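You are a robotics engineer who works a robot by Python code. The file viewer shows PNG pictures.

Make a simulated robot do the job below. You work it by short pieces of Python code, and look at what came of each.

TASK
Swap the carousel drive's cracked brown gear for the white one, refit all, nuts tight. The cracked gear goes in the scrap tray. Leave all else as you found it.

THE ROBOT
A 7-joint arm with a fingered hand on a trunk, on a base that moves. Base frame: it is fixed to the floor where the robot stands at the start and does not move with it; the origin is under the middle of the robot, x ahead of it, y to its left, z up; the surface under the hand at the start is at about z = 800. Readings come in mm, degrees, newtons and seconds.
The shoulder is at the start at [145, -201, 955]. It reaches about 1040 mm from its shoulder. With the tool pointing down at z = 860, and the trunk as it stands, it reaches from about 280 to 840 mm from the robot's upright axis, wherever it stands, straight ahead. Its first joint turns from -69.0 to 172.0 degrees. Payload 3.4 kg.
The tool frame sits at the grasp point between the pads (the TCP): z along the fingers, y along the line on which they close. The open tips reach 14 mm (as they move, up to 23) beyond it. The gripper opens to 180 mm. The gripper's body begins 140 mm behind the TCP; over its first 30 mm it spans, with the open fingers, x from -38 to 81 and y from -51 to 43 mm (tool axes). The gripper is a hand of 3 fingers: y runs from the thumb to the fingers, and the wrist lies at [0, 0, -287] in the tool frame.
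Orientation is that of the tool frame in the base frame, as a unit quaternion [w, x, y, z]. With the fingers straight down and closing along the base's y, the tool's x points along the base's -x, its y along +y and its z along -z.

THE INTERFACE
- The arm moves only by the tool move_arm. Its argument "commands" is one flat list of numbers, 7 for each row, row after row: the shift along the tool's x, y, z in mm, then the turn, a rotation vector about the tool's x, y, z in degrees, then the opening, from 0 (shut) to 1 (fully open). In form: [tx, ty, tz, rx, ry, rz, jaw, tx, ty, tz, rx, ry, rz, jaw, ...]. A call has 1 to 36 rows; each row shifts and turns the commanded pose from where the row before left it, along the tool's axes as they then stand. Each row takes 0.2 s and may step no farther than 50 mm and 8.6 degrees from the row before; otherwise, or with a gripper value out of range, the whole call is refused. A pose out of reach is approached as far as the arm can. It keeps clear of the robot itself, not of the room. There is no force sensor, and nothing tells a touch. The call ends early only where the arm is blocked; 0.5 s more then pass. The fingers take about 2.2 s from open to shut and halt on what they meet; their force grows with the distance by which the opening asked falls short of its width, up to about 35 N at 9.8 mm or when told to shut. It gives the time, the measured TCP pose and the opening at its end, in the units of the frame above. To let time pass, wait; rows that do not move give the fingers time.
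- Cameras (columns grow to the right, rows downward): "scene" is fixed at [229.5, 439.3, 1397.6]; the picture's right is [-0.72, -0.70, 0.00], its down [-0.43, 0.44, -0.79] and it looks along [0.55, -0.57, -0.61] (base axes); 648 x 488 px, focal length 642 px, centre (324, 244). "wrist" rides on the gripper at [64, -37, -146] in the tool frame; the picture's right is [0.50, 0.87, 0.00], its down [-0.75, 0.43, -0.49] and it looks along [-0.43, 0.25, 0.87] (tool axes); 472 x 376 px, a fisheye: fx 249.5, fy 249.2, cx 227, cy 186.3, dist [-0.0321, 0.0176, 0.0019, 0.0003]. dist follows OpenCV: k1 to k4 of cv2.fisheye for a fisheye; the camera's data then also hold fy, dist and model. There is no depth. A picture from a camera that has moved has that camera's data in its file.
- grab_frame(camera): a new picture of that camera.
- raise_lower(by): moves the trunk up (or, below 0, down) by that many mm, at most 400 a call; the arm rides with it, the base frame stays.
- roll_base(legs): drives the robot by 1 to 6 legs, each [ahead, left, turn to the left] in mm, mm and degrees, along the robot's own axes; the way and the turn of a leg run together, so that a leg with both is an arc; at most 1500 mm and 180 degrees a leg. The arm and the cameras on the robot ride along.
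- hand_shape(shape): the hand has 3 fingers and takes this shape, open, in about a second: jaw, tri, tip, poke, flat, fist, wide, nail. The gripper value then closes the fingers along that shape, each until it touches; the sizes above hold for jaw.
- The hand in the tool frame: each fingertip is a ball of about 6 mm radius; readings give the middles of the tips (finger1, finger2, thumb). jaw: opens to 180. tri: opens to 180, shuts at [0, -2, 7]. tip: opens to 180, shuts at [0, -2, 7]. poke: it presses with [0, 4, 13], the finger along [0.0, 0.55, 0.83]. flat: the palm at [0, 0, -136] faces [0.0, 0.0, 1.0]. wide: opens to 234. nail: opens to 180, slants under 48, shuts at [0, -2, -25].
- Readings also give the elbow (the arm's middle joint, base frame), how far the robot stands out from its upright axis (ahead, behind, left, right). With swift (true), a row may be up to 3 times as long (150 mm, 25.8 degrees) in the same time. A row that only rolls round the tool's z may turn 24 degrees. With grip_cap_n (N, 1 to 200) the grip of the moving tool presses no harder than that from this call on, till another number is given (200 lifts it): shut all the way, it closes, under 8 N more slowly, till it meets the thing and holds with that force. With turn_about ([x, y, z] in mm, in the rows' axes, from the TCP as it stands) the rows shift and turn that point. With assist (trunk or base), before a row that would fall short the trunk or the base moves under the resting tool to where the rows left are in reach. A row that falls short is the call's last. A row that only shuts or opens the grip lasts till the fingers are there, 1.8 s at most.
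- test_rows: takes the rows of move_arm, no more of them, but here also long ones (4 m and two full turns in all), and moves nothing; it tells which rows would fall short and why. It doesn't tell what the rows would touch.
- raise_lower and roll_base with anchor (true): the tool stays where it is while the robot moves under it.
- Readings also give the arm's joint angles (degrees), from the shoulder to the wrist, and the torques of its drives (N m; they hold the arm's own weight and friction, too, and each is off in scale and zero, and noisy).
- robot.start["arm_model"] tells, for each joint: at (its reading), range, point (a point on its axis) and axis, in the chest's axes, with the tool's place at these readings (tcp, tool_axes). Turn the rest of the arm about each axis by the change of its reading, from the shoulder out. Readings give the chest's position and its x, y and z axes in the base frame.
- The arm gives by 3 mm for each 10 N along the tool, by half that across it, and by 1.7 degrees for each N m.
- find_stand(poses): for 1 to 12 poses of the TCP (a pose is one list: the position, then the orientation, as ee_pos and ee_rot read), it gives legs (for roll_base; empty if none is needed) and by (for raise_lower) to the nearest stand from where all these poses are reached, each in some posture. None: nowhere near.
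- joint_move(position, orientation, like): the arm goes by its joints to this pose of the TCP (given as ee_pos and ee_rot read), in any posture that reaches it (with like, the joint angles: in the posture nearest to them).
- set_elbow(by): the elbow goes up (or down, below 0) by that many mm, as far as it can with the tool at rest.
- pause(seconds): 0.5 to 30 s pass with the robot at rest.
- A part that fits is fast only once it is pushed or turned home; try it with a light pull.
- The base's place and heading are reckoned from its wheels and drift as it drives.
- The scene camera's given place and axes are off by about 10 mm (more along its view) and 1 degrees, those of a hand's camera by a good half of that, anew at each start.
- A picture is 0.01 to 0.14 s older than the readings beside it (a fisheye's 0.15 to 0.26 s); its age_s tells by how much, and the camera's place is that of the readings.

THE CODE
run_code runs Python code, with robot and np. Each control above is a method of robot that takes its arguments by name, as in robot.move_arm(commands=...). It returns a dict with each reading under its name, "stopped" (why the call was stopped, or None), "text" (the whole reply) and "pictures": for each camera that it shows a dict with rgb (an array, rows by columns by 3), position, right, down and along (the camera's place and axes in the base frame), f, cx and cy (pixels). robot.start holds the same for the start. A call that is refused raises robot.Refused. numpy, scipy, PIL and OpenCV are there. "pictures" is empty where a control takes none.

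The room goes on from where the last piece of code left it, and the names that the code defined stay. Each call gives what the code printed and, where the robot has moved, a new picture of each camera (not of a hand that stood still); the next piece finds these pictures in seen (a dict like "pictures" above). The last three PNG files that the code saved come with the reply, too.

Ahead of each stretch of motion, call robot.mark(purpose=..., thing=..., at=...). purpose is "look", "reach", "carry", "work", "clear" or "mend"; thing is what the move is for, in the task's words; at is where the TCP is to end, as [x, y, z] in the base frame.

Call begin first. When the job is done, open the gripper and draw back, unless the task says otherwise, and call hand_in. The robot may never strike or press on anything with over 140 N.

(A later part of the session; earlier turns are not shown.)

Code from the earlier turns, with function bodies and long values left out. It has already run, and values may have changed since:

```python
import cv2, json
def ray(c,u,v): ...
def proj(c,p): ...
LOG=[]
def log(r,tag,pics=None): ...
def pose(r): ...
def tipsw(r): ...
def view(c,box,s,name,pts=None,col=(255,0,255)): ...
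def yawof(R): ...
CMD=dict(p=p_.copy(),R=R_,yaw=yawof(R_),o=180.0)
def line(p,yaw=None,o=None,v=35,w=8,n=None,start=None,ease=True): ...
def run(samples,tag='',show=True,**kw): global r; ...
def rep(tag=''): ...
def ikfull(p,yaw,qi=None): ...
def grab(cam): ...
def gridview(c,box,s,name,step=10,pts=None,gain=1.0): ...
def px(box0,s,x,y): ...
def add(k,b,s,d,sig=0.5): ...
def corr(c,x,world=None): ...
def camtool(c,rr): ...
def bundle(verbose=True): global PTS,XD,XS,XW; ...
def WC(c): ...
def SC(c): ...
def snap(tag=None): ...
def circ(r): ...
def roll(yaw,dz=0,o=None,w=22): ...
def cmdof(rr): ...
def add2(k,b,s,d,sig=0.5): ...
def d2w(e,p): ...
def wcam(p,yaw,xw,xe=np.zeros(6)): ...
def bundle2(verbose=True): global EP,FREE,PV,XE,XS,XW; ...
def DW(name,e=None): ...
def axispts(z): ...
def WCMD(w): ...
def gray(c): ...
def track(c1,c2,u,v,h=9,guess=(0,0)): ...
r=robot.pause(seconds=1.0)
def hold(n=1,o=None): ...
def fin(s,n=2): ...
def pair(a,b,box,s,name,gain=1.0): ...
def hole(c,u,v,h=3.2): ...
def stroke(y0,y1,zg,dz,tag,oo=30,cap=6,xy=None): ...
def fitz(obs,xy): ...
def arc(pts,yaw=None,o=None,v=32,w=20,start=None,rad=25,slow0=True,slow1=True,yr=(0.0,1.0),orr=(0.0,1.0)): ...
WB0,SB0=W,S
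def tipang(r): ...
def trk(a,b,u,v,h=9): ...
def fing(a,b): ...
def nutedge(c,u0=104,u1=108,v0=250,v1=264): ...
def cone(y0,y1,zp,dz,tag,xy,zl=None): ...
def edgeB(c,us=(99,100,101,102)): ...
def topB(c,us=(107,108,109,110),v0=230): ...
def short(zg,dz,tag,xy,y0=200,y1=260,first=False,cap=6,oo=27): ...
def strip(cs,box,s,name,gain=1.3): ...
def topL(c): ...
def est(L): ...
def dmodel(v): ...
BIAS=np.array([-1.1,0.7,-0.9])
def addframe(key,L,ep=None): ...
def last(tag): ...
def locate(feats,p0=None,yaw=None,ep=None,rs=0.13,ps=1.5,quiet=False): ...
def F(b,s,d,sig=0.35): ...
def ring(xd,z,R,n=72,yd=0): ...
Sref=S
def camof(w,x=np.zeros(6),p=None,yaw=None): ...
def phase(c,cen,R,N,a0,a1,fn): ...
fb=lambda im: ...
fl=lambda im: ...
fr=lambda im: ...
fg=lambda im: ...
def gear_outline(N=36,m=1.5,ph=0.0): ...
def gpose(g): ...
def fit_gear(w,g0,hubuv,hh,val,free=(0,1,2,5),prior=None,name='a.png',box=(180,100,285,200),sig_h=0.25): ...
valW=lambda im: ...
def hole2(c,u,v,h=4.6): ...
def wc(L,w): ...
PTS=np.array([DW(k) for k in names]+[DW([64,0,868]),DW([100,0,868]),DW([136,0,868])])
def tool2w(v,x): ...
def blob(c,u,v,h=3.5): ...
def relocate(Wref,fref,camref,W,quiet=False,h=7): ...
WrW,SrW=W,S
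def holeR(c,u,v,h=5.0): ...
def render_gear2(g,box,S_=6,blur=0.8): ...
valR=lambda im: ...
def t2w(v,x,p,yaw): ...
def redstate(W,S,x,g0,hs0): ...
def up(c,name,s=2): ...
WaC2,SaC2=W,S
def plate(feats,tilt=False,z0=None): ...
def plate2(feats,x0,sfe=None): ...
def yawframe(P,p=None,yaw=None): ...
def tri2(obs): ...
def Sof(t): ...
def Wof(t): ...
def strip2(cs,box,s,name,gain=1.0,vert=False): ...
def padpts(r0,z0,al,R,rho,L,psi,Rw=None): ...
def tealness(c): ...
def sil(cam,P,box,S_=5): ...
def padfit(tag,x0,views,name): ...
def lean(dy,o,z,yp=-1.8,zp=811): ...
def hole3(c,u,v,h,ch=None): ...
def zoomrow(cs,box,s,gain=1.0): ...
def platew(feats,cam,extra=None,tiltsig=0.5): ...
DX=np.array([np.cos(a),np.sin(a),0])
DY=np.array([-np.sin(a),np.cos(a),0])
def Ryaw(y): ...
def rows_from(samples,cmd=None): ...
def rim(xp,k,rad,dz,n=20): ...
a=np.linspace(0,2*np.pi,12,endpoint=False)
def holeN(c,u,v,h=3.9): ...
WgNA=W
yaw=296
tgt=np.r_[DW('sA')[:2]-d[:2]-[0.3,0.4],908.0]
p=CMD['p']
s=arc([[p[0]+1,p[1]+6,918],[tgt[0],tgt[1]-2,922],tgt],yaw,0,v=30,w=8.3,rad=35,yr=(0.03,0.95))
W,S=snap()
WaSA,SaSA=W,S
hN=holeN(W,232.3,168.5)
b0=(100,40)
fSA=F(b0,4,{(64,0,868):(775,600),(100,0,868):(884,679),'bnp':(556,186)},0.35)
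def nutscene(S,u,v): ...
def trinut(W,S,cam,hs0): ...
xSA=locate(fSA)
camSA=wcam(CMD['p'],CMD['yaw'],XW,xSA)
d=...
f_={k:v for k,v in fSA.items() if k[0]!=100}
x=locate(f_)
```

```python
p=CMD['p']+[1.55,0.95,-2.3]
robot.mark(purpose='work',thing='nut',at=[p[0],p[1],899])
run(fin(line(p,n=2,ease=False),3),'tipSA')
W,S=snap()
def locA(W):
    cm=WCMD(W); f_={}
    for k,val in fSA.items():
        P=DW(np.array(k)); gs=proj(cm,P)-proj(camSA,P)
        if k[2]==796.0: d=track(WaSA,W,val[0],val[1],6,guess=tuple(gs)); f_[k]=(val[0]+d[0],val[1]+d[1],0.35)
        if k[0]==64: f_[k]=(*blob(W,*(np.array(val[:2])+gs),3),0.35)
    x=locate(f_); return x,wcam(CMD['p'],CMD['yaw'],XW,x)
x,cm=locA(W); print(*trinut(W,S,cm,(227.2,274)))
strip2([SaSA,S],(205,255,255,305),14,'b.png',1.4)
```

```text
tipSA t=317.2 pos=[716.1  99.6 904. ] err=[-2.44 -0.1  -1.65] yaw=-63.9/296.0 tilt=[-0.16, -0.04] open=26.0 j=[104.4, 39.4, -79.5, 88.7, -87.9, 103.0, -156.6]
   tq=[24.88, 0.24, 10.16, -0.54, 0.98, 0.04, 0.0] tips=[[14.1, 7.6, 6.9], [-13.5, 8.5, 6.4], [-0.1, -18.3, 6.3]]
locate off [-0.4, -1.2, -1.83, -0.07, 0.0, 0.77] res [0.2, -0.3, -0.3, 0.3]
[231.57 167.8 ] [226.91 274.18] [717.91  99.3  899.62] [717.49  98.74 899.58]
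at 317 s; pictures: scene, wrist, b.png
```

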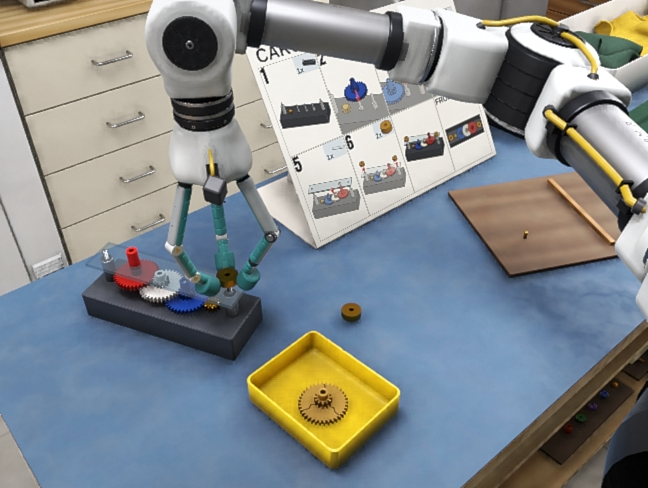

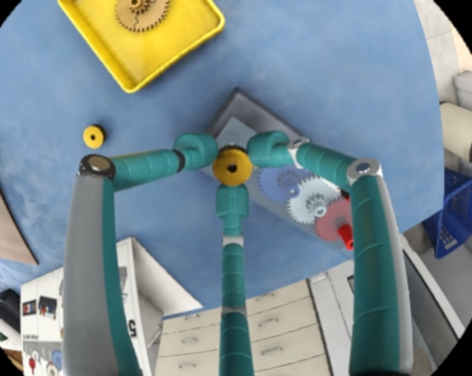

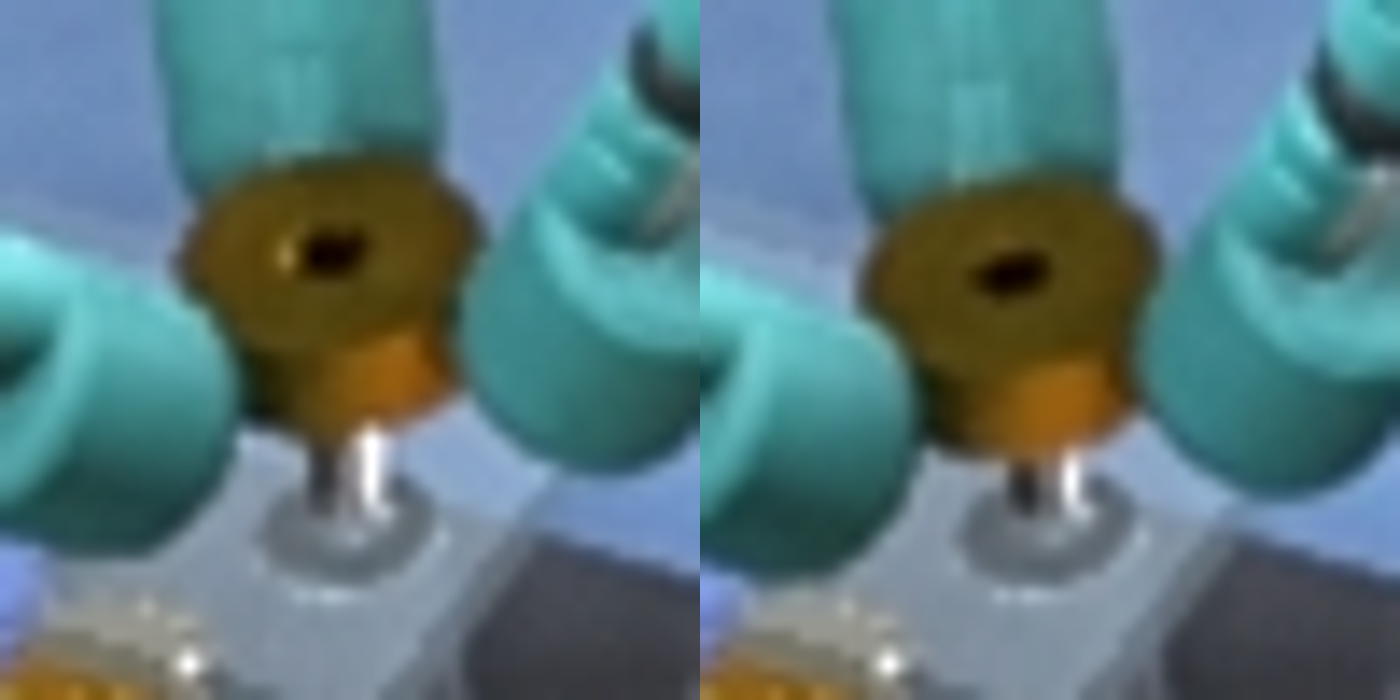

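```python
p=CMD['p']+[0.0,-0.2,0]; p[2]=899.0
run(fin(line(p,n=4,ease=False),3),'onSA')
W,S=snap(); x,cm=locA(W); print(*trinut(W,S,cm,(227.6,277.5)),circ(r))
strip2([Sof('A4'),S],(205,255,255,305),14,'b.png',1.4)
strip2([Wof('A4'),W],(190,120,280,210),7,'a.png')
```

```text
onSA t=318.7 pos=[717.2 100.3 898.7] err=[-1.34  0.82 -0.25] yaw=-64.0/296.0 tilt=[-0.06, -0.1] open=26.2 j=[103.9, 39.5, -79.6, 88.8, -88.3, 102.5, -156.7]
   tq=[25.32, -0.66, 10.31, -0.57, 1.05, 0.04, 0.0] tips=[[14.1, 7.6, 6.9], [-13.5, 8.5, 6.4], [-0.1, -18.3, 6.3]]
locate off [-0.12, -0.96, -0.68, -0.07, 0.0, 0.61] res [0.2, -0.2, -0.3, 0.2]
[230.98 167.69] [227.39 277.49] [717.84  99.28 894.51] [717.32  98.58 894.48] (array([-0.01, -1.51, 16.79]), array([-1.35, -0.67,  0.  ]))
at 319 s; pictures: scene, wrist, b.png, a.png
```

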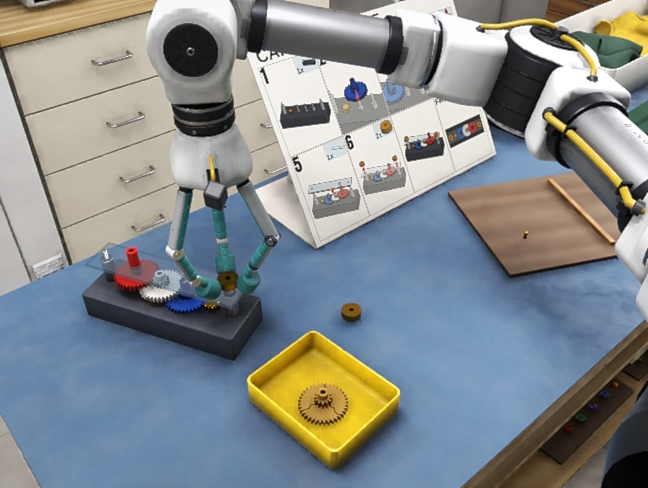

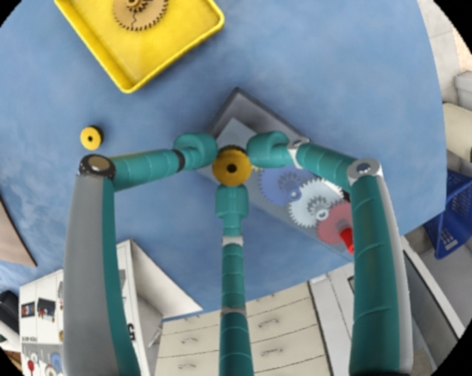

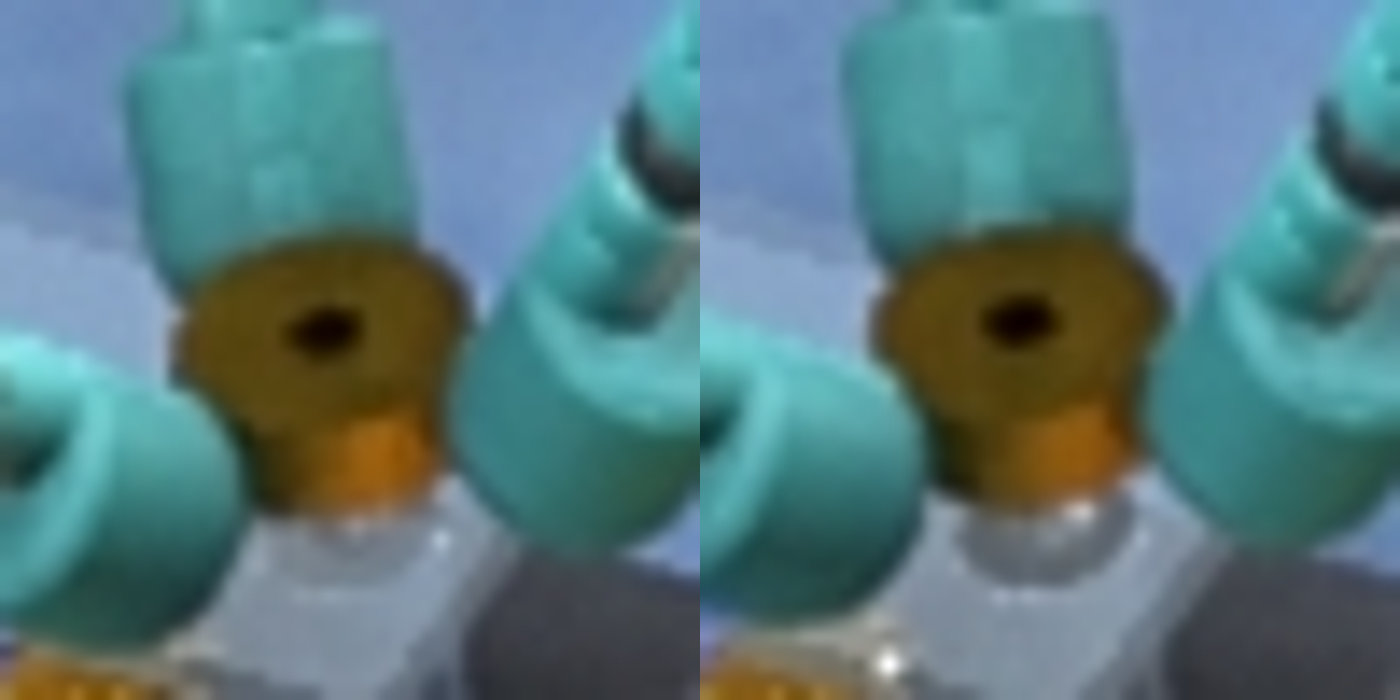

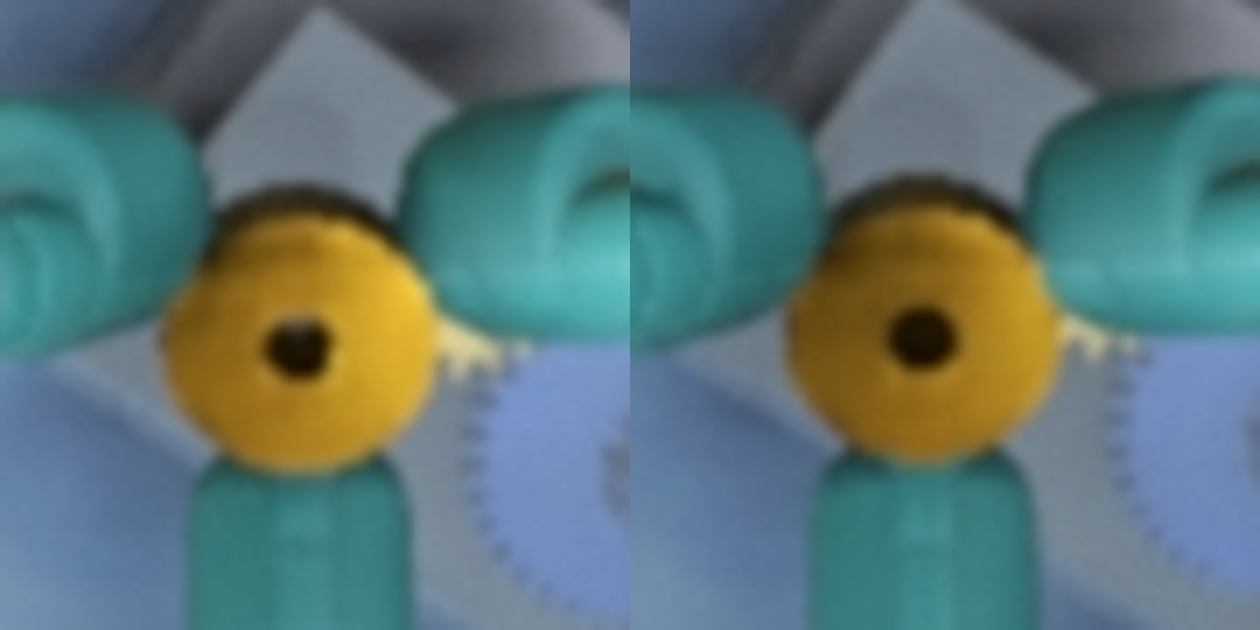

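```python
xyA=CMD['p'][:2]+[-0.35,-0.5]
robot.mark(purpose='work',thing='nut',at=[xyA[0],xyA[1],896.3])
s=[(np.r_[xyA,897.2],296,0)]
s+=line(np.r_[xyA,896.2],-28,0,n=15,start=s[-1],ease=False)
run(fin(s,2),'TA1',grip_cap_n=6)
W,S=snap(); print(holeN(W,232,169),hole(S,227.6,278),circ(r),'drive',trk(SB0,S,233,345))
strip2([Sof('onSA'),S],(205,255,255,305),14,'b.png',1.4)
strip2([Wof('gripA'),W],(190,120,280,210),7,'a.png')
```

```text
TA1 t=322.6 pos=[717.3 100.2 896.9] err=[-0.93  1.21  0.75] yaw=-28.0/-28.0 tilt=[0.14, 0.08] open=27.5 j=[106.6, 40.2, -83.9, 89.2, -86.2, 99.7, 167.2]
   tq=[23.89, 0.7, 9.93, -1.48, 0.54, 0.1, -0.02] tips=[[14.2, 8.9, 6.2], [-13.5, 8.5, 6.4], [-0.1, -18.3, 6.3]]
[231.54 168.82] [228.18 278.73] (array([ 0.49, -1.25, 17.06]), array([-1.02, -0.87,  0.  ])) drive [0.42, -0.82]
at 323 s; pictures: scene, wrist, b.png, a.png
```

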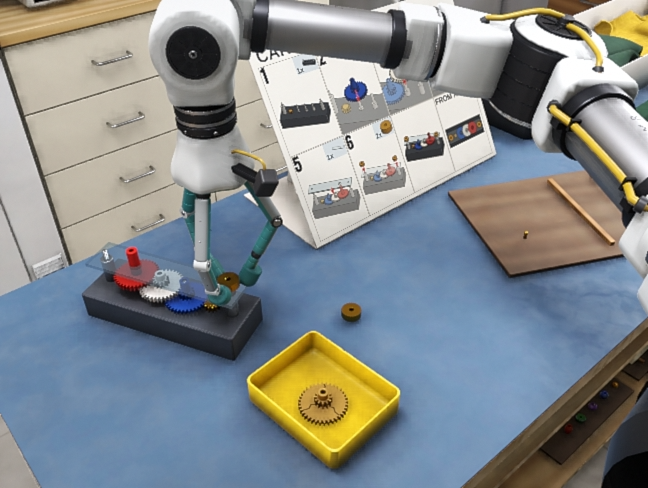

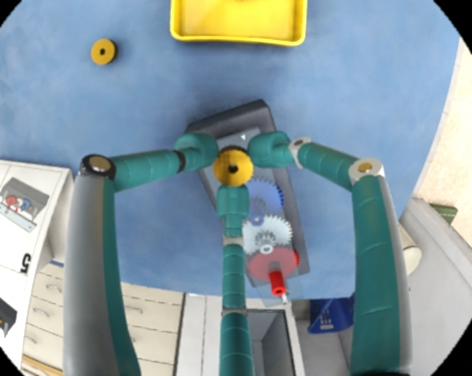

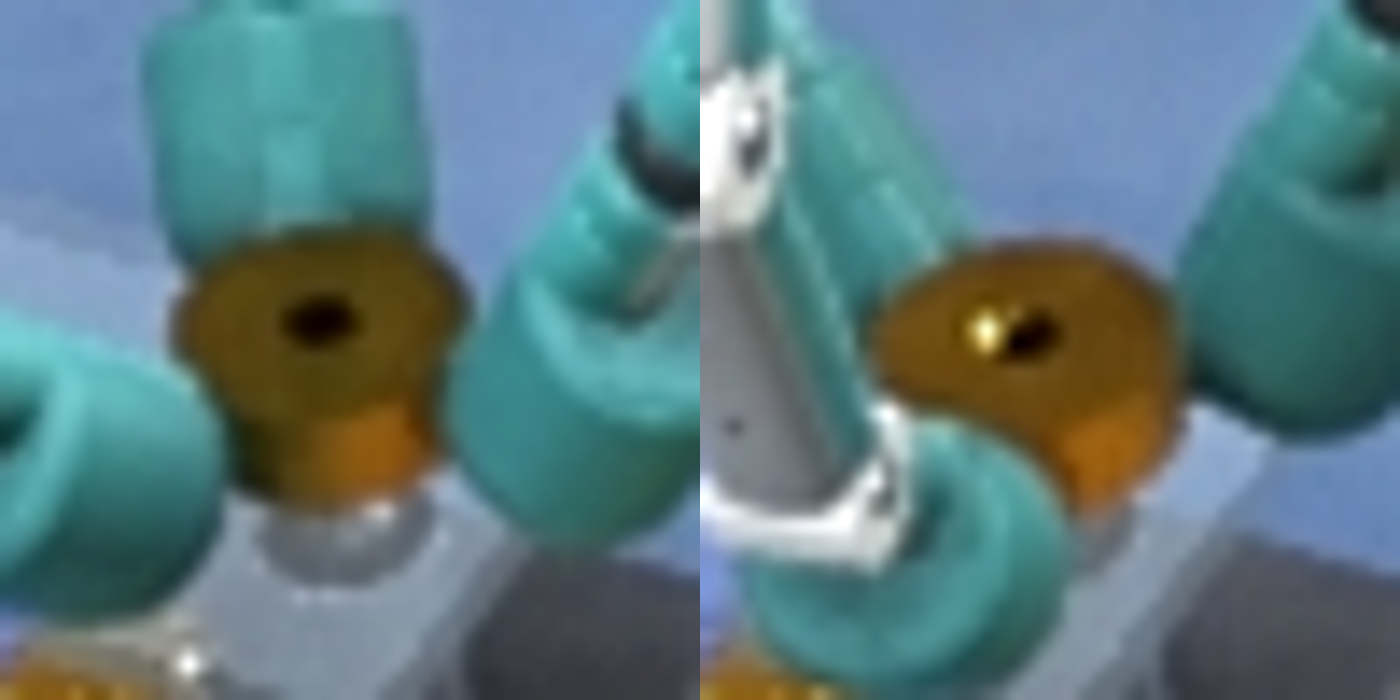

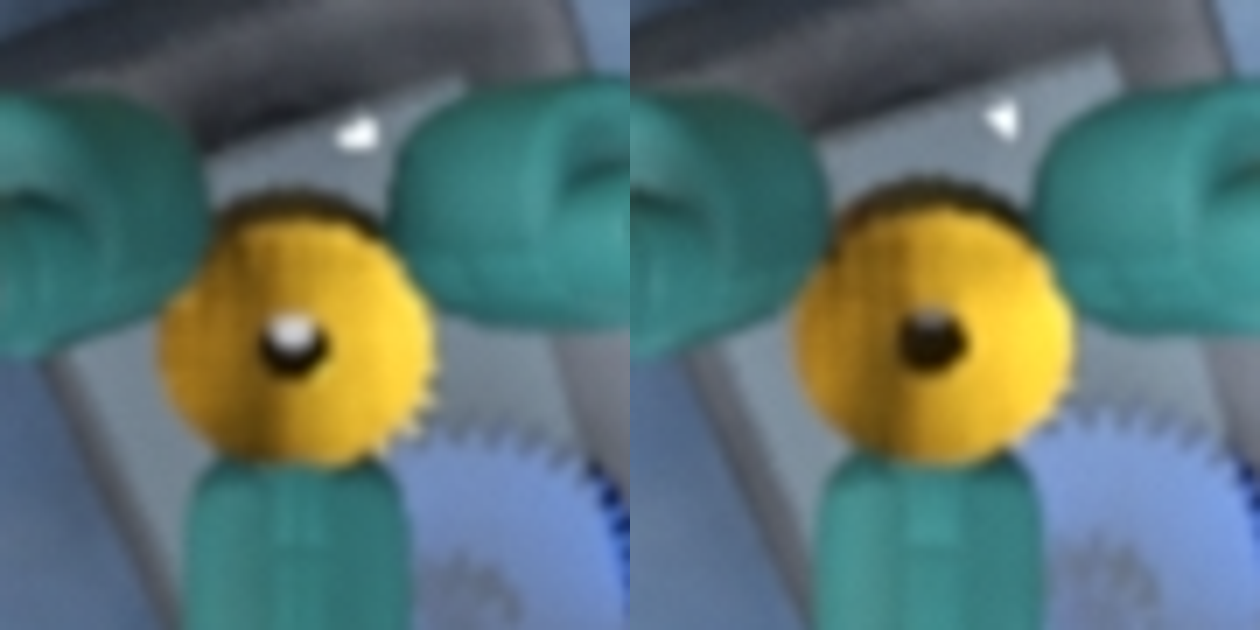

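```python
def dshift(S,ref=None):
    ref=ref or SB0
    return [trk(ref,S,u,v,h) for u,v,h in ((233,355,7),(261,320,6),(88,313,7),(83,295,6),(131,250,5))]
for t in ('relC2','onSA','TA1'): print(t,dshift(Sof(t)))
strip2([Sof('onSA'),S],(70,240,280,365),5.5,'b.png',1.1,vert=True)
```

```text
relC2 [[-0.06, 0.01], [0.05, -0.24], [0.55, -0.11], [0.95, 0.7], [-0.04, -0.42]]
onSA [[0.05, 0.6], [3.31, -5.97], [0.66, -0.25], [2.46, 1.54], [-9.74, 14.11]]
TA1 [[0.1, 0.37], [2.36, -4.28], [0.65, -0.25], [2.1, 1.49], [-0.0, 0.28]]
at 323 s; pictures: b.png
```

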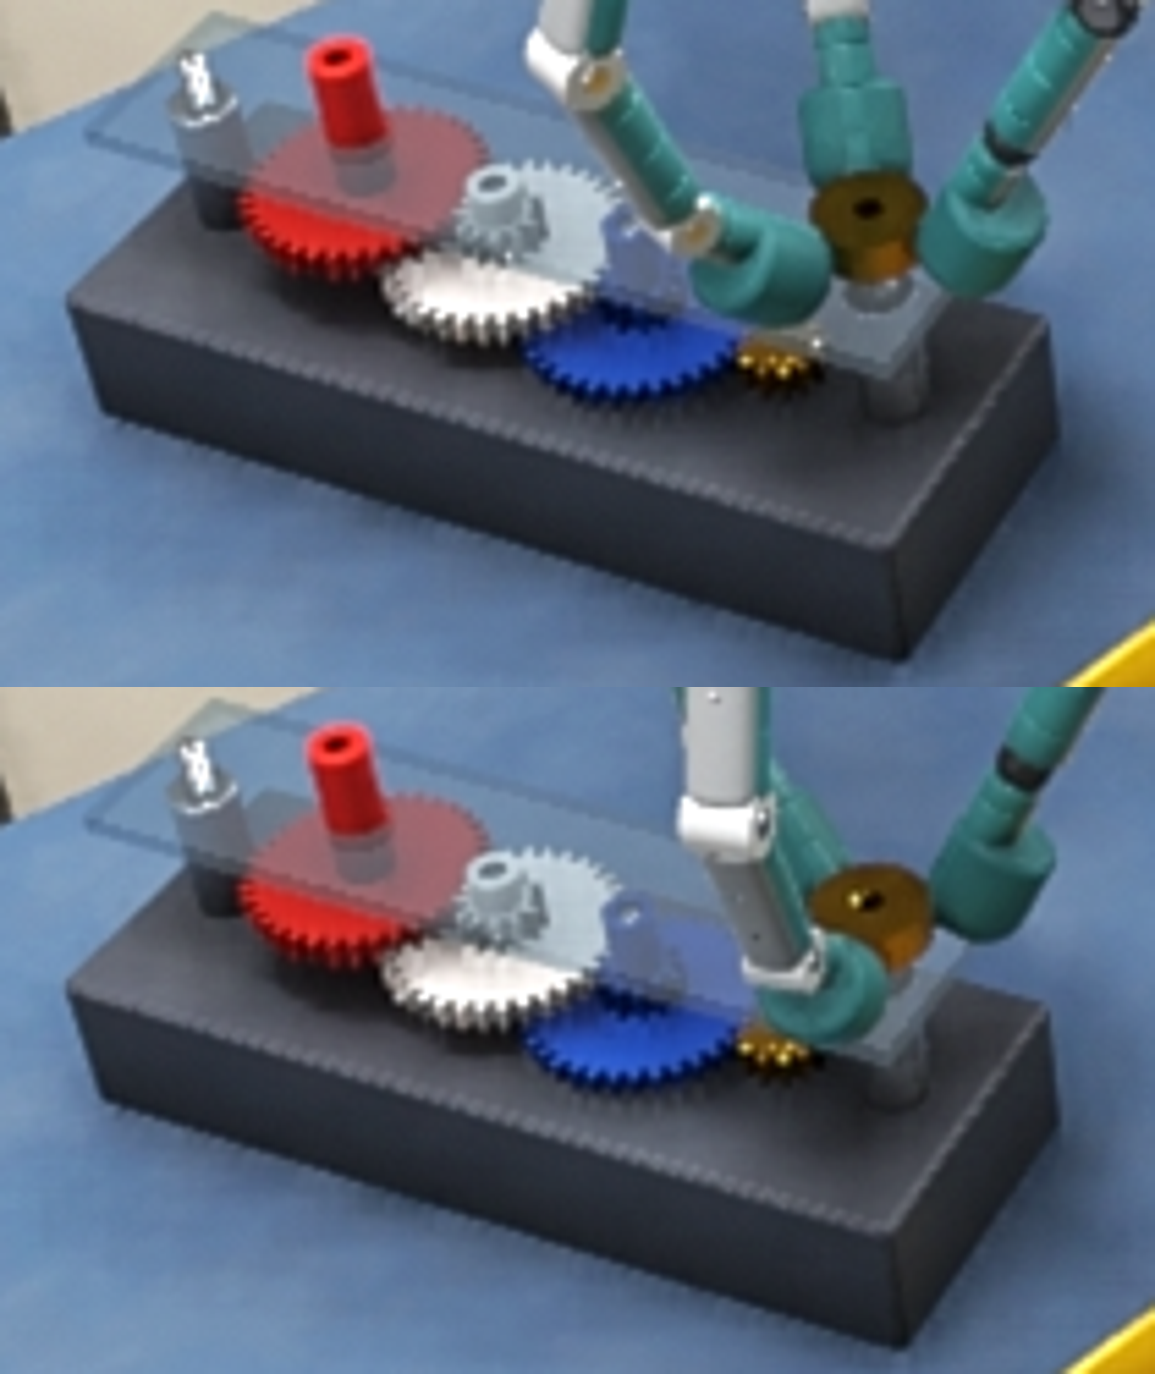

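```python
def ncc(a,b,u,v,h=8,m=4):
    A=gray(a).astype(np.float32); B=gray(b).astype(np.float32); k=6
    T=cv2.resize(A[v-h:v+h+1,u-h:u+h+1],None,fx=k,fy=k,interpolation=cv2.INTER_CUBIC); I=cv2.resize(B[v-h-m:v+h+m+1,u-h-m:u+h+m+1],None,fx=k,fy=k,interpolation=cv2.INTER_CUBIC)
    _,mx,_,l=cv2.minMaxLoc(cv2.matchTemplate(I,T,cv2.TM_CCOEFF_NORMED)); return [round(l[0]/k-m,1),round(l[1]/k-m,1)]
def dshift(S): return [ncc(Sof('relC2'),S,u,v) for u,v in ((234,353),(88,313),(131,252))]
def tstroke(y0,y1,zg,dz,tag,xy,oo=31,cap=6,w=22,hold=1):
    p=CMD['p'].copy(); q=np.r_[xy,zg]
    s=[(p,CMD['yaw'],oo)]
    s+=line(q,y0,oo,n=int(np.ceil(abs(y0-CMD['yaw'])/23.5)),start=s[-1],ease=False)
    s+=[(q,y0,0)]
    s+=line(q+[0,0,dz],y1,0,n=int(np.ceil(abs(y1-y0)/w)),start=s[-1],ease=False)
    run(fin(s,hold),tag,grip_cap_n=cap)
    W,S=snap(); tp=np.array(r['fingertips']); az=(np.degrees(np.arctan2(tp[:,1],tp[:,0]))-[30,150,-90]+180)%360-180
    print('   hole',holeN(W,232,169),'lag',az.round(1),'circ',circ(r)[0],'drive',dshift(S)); return W,S
print(dshift(S))
robot.mark(purpose='work',thing='nut',at=[xyA[0],xyA[1],895.5])
W2,S2=tstroke(296,-28,897.2,-0.9,'TA2',xyA); print(hole(S2,228,279.2))
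W3,S3=tstroke(296,-28,896.3,-0.9,'TA3',xyA); print(hole(S3,228,279.8))
strip2([Sof('TA1'),S2,S3,Sof('gripA')],(210,260,250,300),10,'b.png',1.4)
strip2([Wof('TA1'),W2,W3,Wof('gripA')],(205,140,260,195),7,'a.png')
```

```text
[[0.0, 0.0], [0.0, 0.0], [0.2, 0.2]]
TA2 t=330.5 pos=[716.6  99.  895.4] err=[-1.63  0.01 -0.85] yaw=-28.0/-28.0 tilt=[-0.03, -0.11] open=21.2 j=[106.5, 40.1, -84.3, 89.2, -86.2, 99.5, 167.3]
   tq=[24.16, -1.05, 9.99, -0.31, 1.33, -0.14, 0.05] tips=[[14.0, 8.9, 6.6], [-14.1, 8.2, 7.3], [-0.2, -15.6, 7.3]]
   hole [232.46 168.89] lag [ 2.4 -0.2 -0.7] circ [ 0.15  0.56 16.17] drive [[0.0, 0.0], [0.0, 0.0], [0.2, 0.2]]
[227.93 279.25]
TA3 t=339.2 pos=[716.5 100.5 895.4] err=[-1.73  1.51  0.05] yaw=-28.0/-28.0 tilt=[0.0, 0.0] open=19.9 j=[107.2, 40.3, -84.7, 89.4, -85.8, 99.2, 167.5]
   tq=[24.44, 1.02, 9.13, -1.07, 0.76, 0.57, 0.05] tips=[[13.6, 8.2, 7.2], [-14.4, 8.9, 7.0], [-0.2, -15.6, 7.3]]
   hole [231.25 170.  ] lag [ 1.1 -1.7 -0.7] circ [-0.6   0.53 16.14] drive [[0.0, 0.0], [0.0, 0.0], [0.2, 0.2]]
[228.18 280.02]
at 339 s; pictures: scene, wrist, b.png, a.png
```

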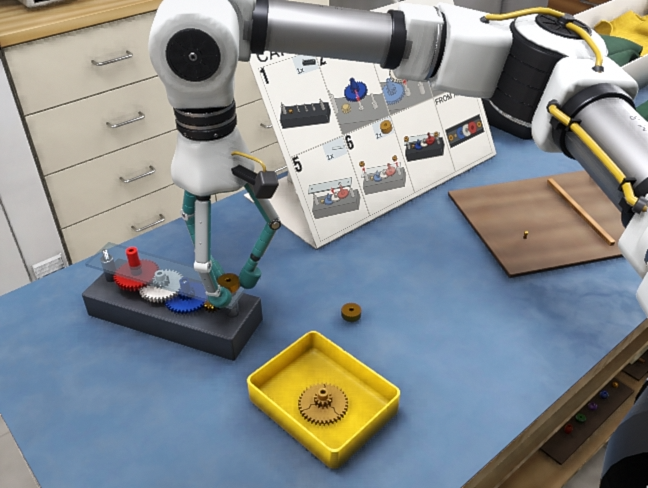

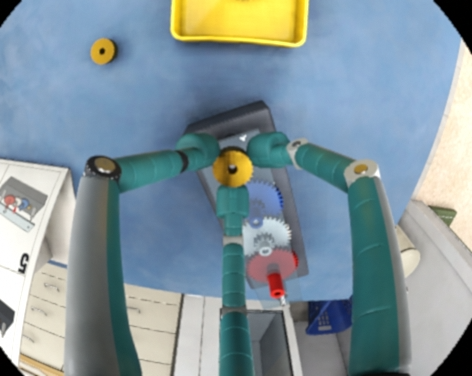

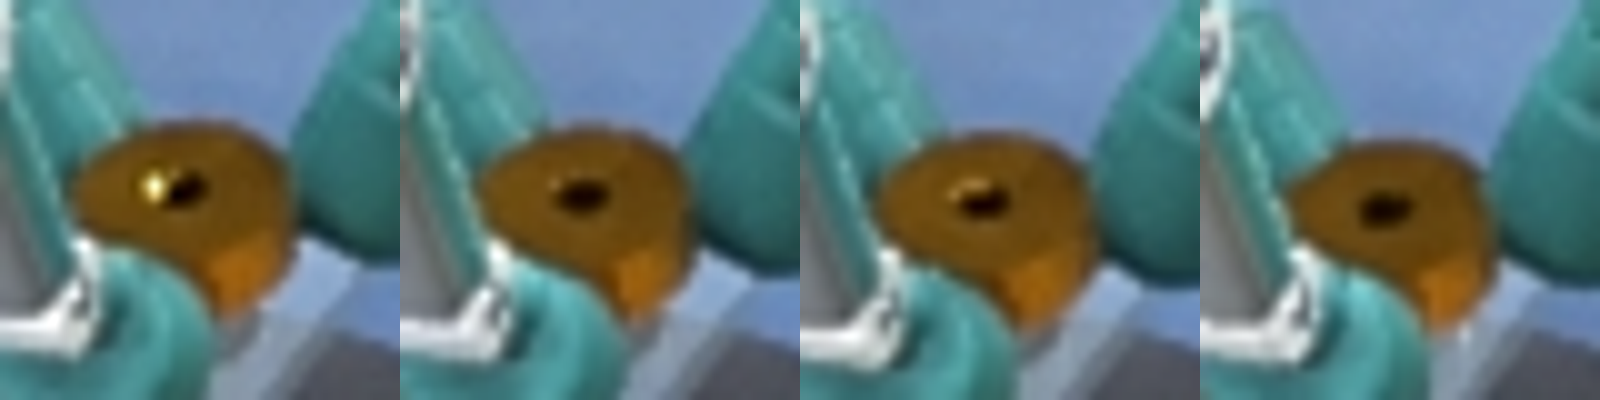

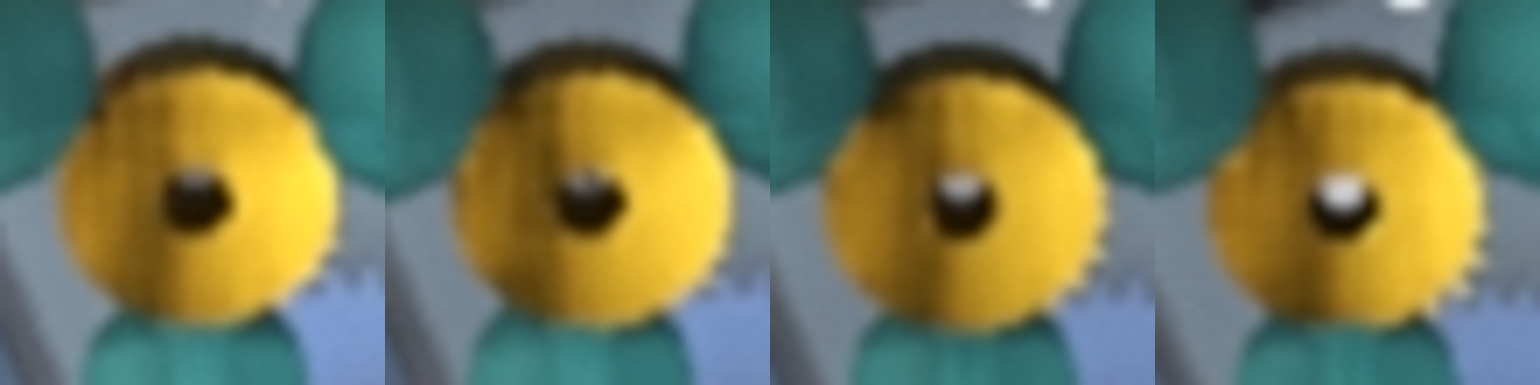

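```python
W4,S4=tstroke(296,-28,895.7,-0.8,'TA4',xyA,hold=2); print(hole(S4,228,280.3),hole(Sof('gripA'),228,280.3))
strip2([S3,S4,Sof('gripA')],(210,260,250,300),12,'b.png',1.4)
strip2([W3,W4,Wof('gripA')],(205,140,260,195),9,'a.png')
```

```text
TA4 t=347.4 pos=[718.1  99.9 896.4] err=[-0.13  0.91  1.55] yaw=-27.9/-28.0 tilt=[-0.11, 0.03] open=20.8 j=[106.5, 40.1, -83.9, 89.1, -86.1, 99.7, 167.2]
   tq=[25.18, 0.73, 11.04, -1.28, 0.69, 0.07, 0.06] tips=[[14.2, 9.0, 8.7], [-14.0, 8.7, 7.5], [0.6, -17.5, 7.0]]
   hole [230.75 168.64] lag [ 2.4 -1.9  2. ] circ [ 0.2  -0.55 16.95] drive [[0.0, 0.0], [0.0, 0.0], [0.2, 0.2]]
[228.2  280.24] [228.04 280.52]
at 347 s; pictures: scene, wrist, b.png, a.png
```

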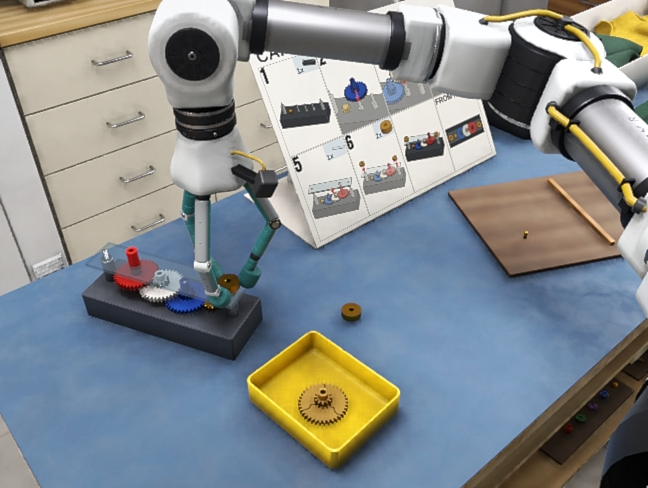

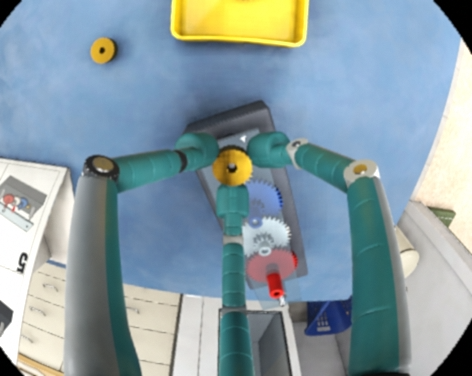

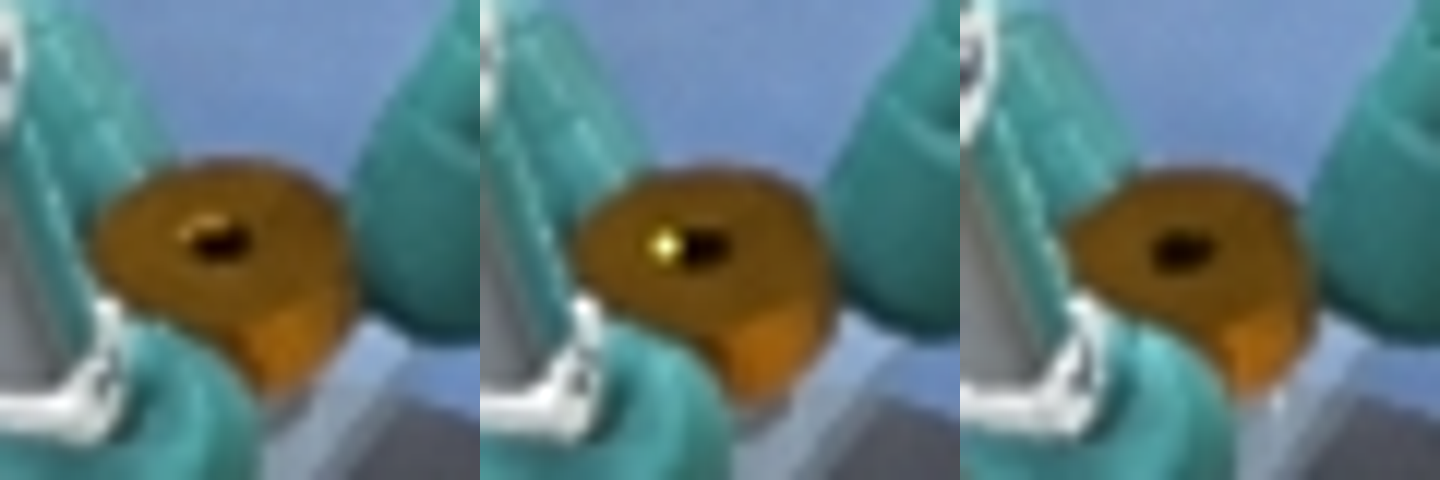

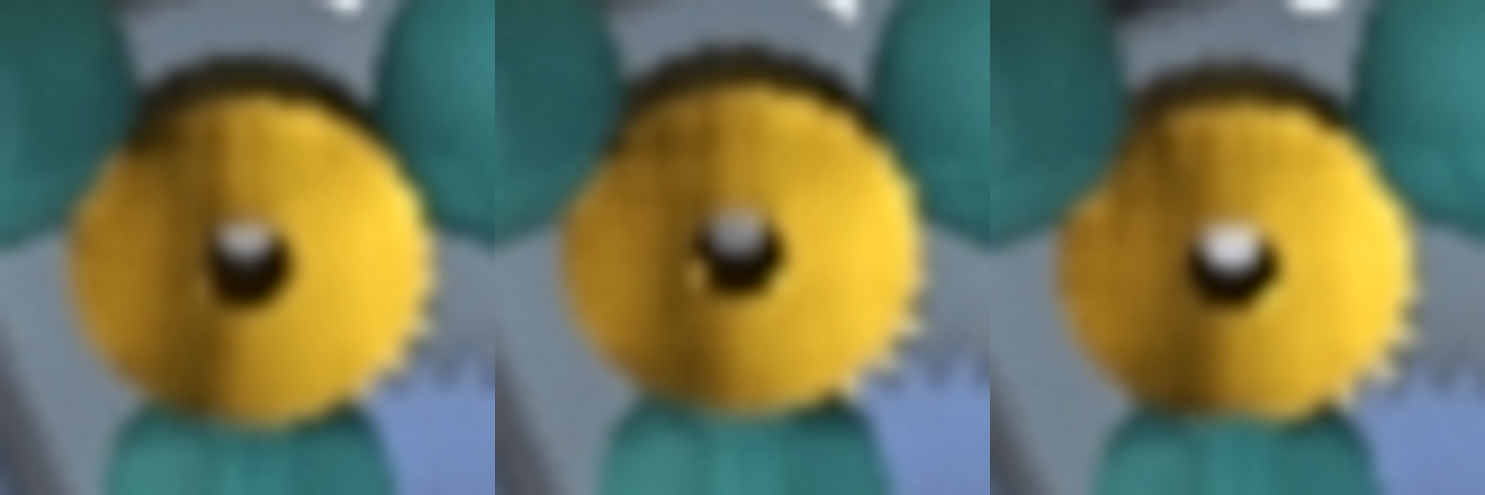

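```python
for t in ('TA1','TA2','TA3','TA4','gripA'): print(t,last(t)['cmd']['p'],est(last(t))-BIAS)
gridview(WCMD(W4),(170,85,330,320),5,'a.png',pts=np.vstack([PTS,DW('red')]))
gridview(wc(last('gripA'),Wof('gripA')),(170,85,330,320),5,'b.png',pts=np.vstack([PTS,DW('red')]))
```

```text
TA1 [718.23  98.99 896.15] [[718.4   99.5  897.8 ]
 [716.84  99.18 896.2 ]]
TA2 [718.23  98.99 896.25] [[717.7   98.3  896.3 ]
 [718.14  98.38 895.2 ]]
TA3 [718.23  98.99 895.35] [[717.6   99.8  896.3 ]
 [718.24  99.38 895.  ]]
TA4 [718.23  98.99 894.85] [[719.2   99.2  897.3 ]
 [717.74  97.18 896.2 ]]
gripA [716.6  99.2 895.8] [[716.    99.9  897.5 ]
 [715.84  99.28 897.4 ]]
at 347 s; pictures: a.png, b.png
```

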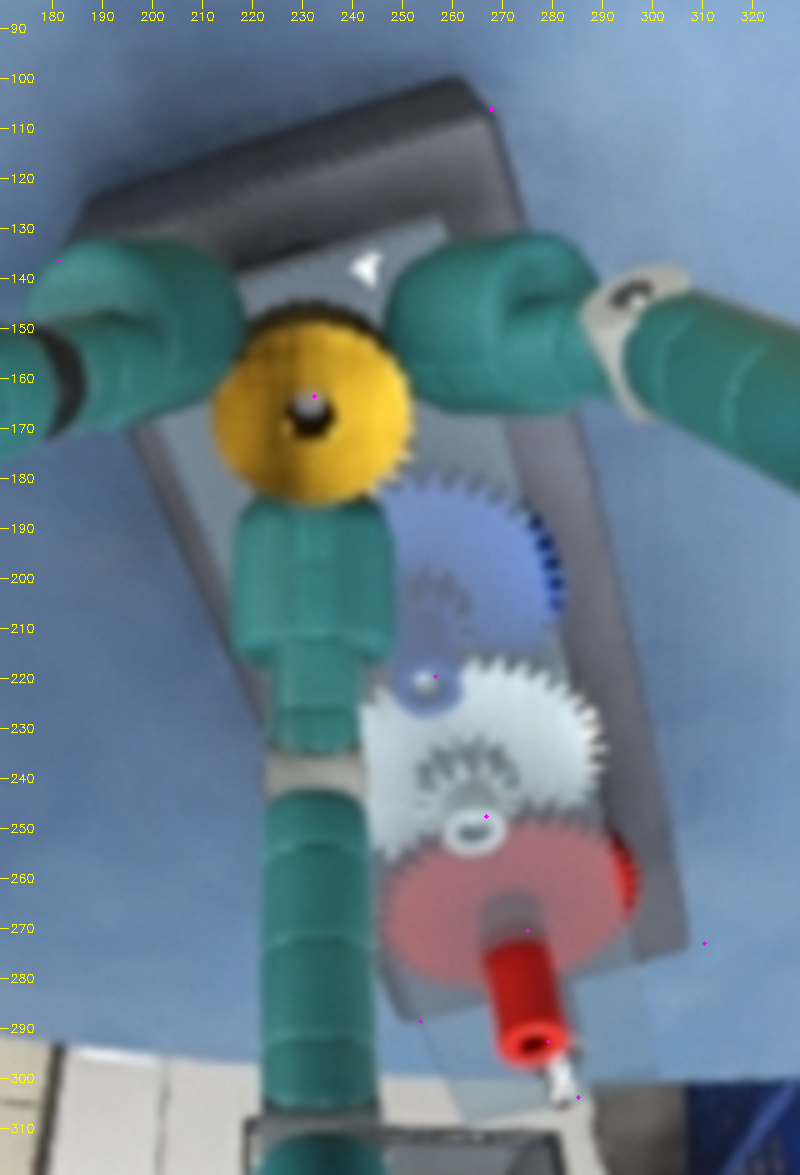

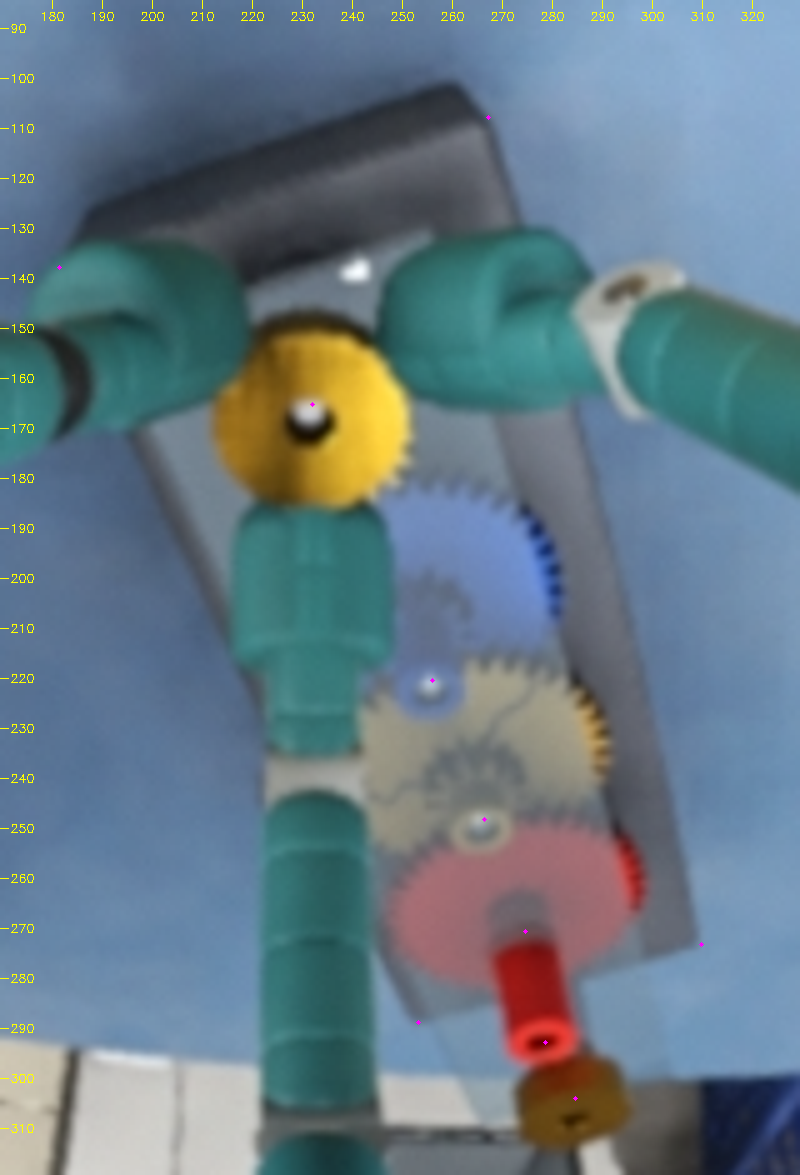

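```python
pw=np.vstack([DW([100,0,870.3])+np.c_[6*np.cos(a),6*np.sin(a),0*a],DW([100,0,852.3])+np.c_[28.5*np.cos(a_:=np.radians(np.arange(6.3,366,10))),28.5*np.sin(a_),0*a_],DW([100,0,846.3])+np.c_[28.5*np.cos(a_),28.5*np.sin(a_),0*a_]])
gridview(SC(Sref),(135,262,190,308),20,'a.png',pts=pw,gain=1.2)
gridview(SC(SaC2),(135,262,190,308),20,'b.png',pts=pw,gain=0.9)
gridview(SC(SrW),(135,262,190,308),20,'c.png',pts=pw,gain=1.0)
```

```text
at 347 s; pictures: a.png, b.png, c.png
```

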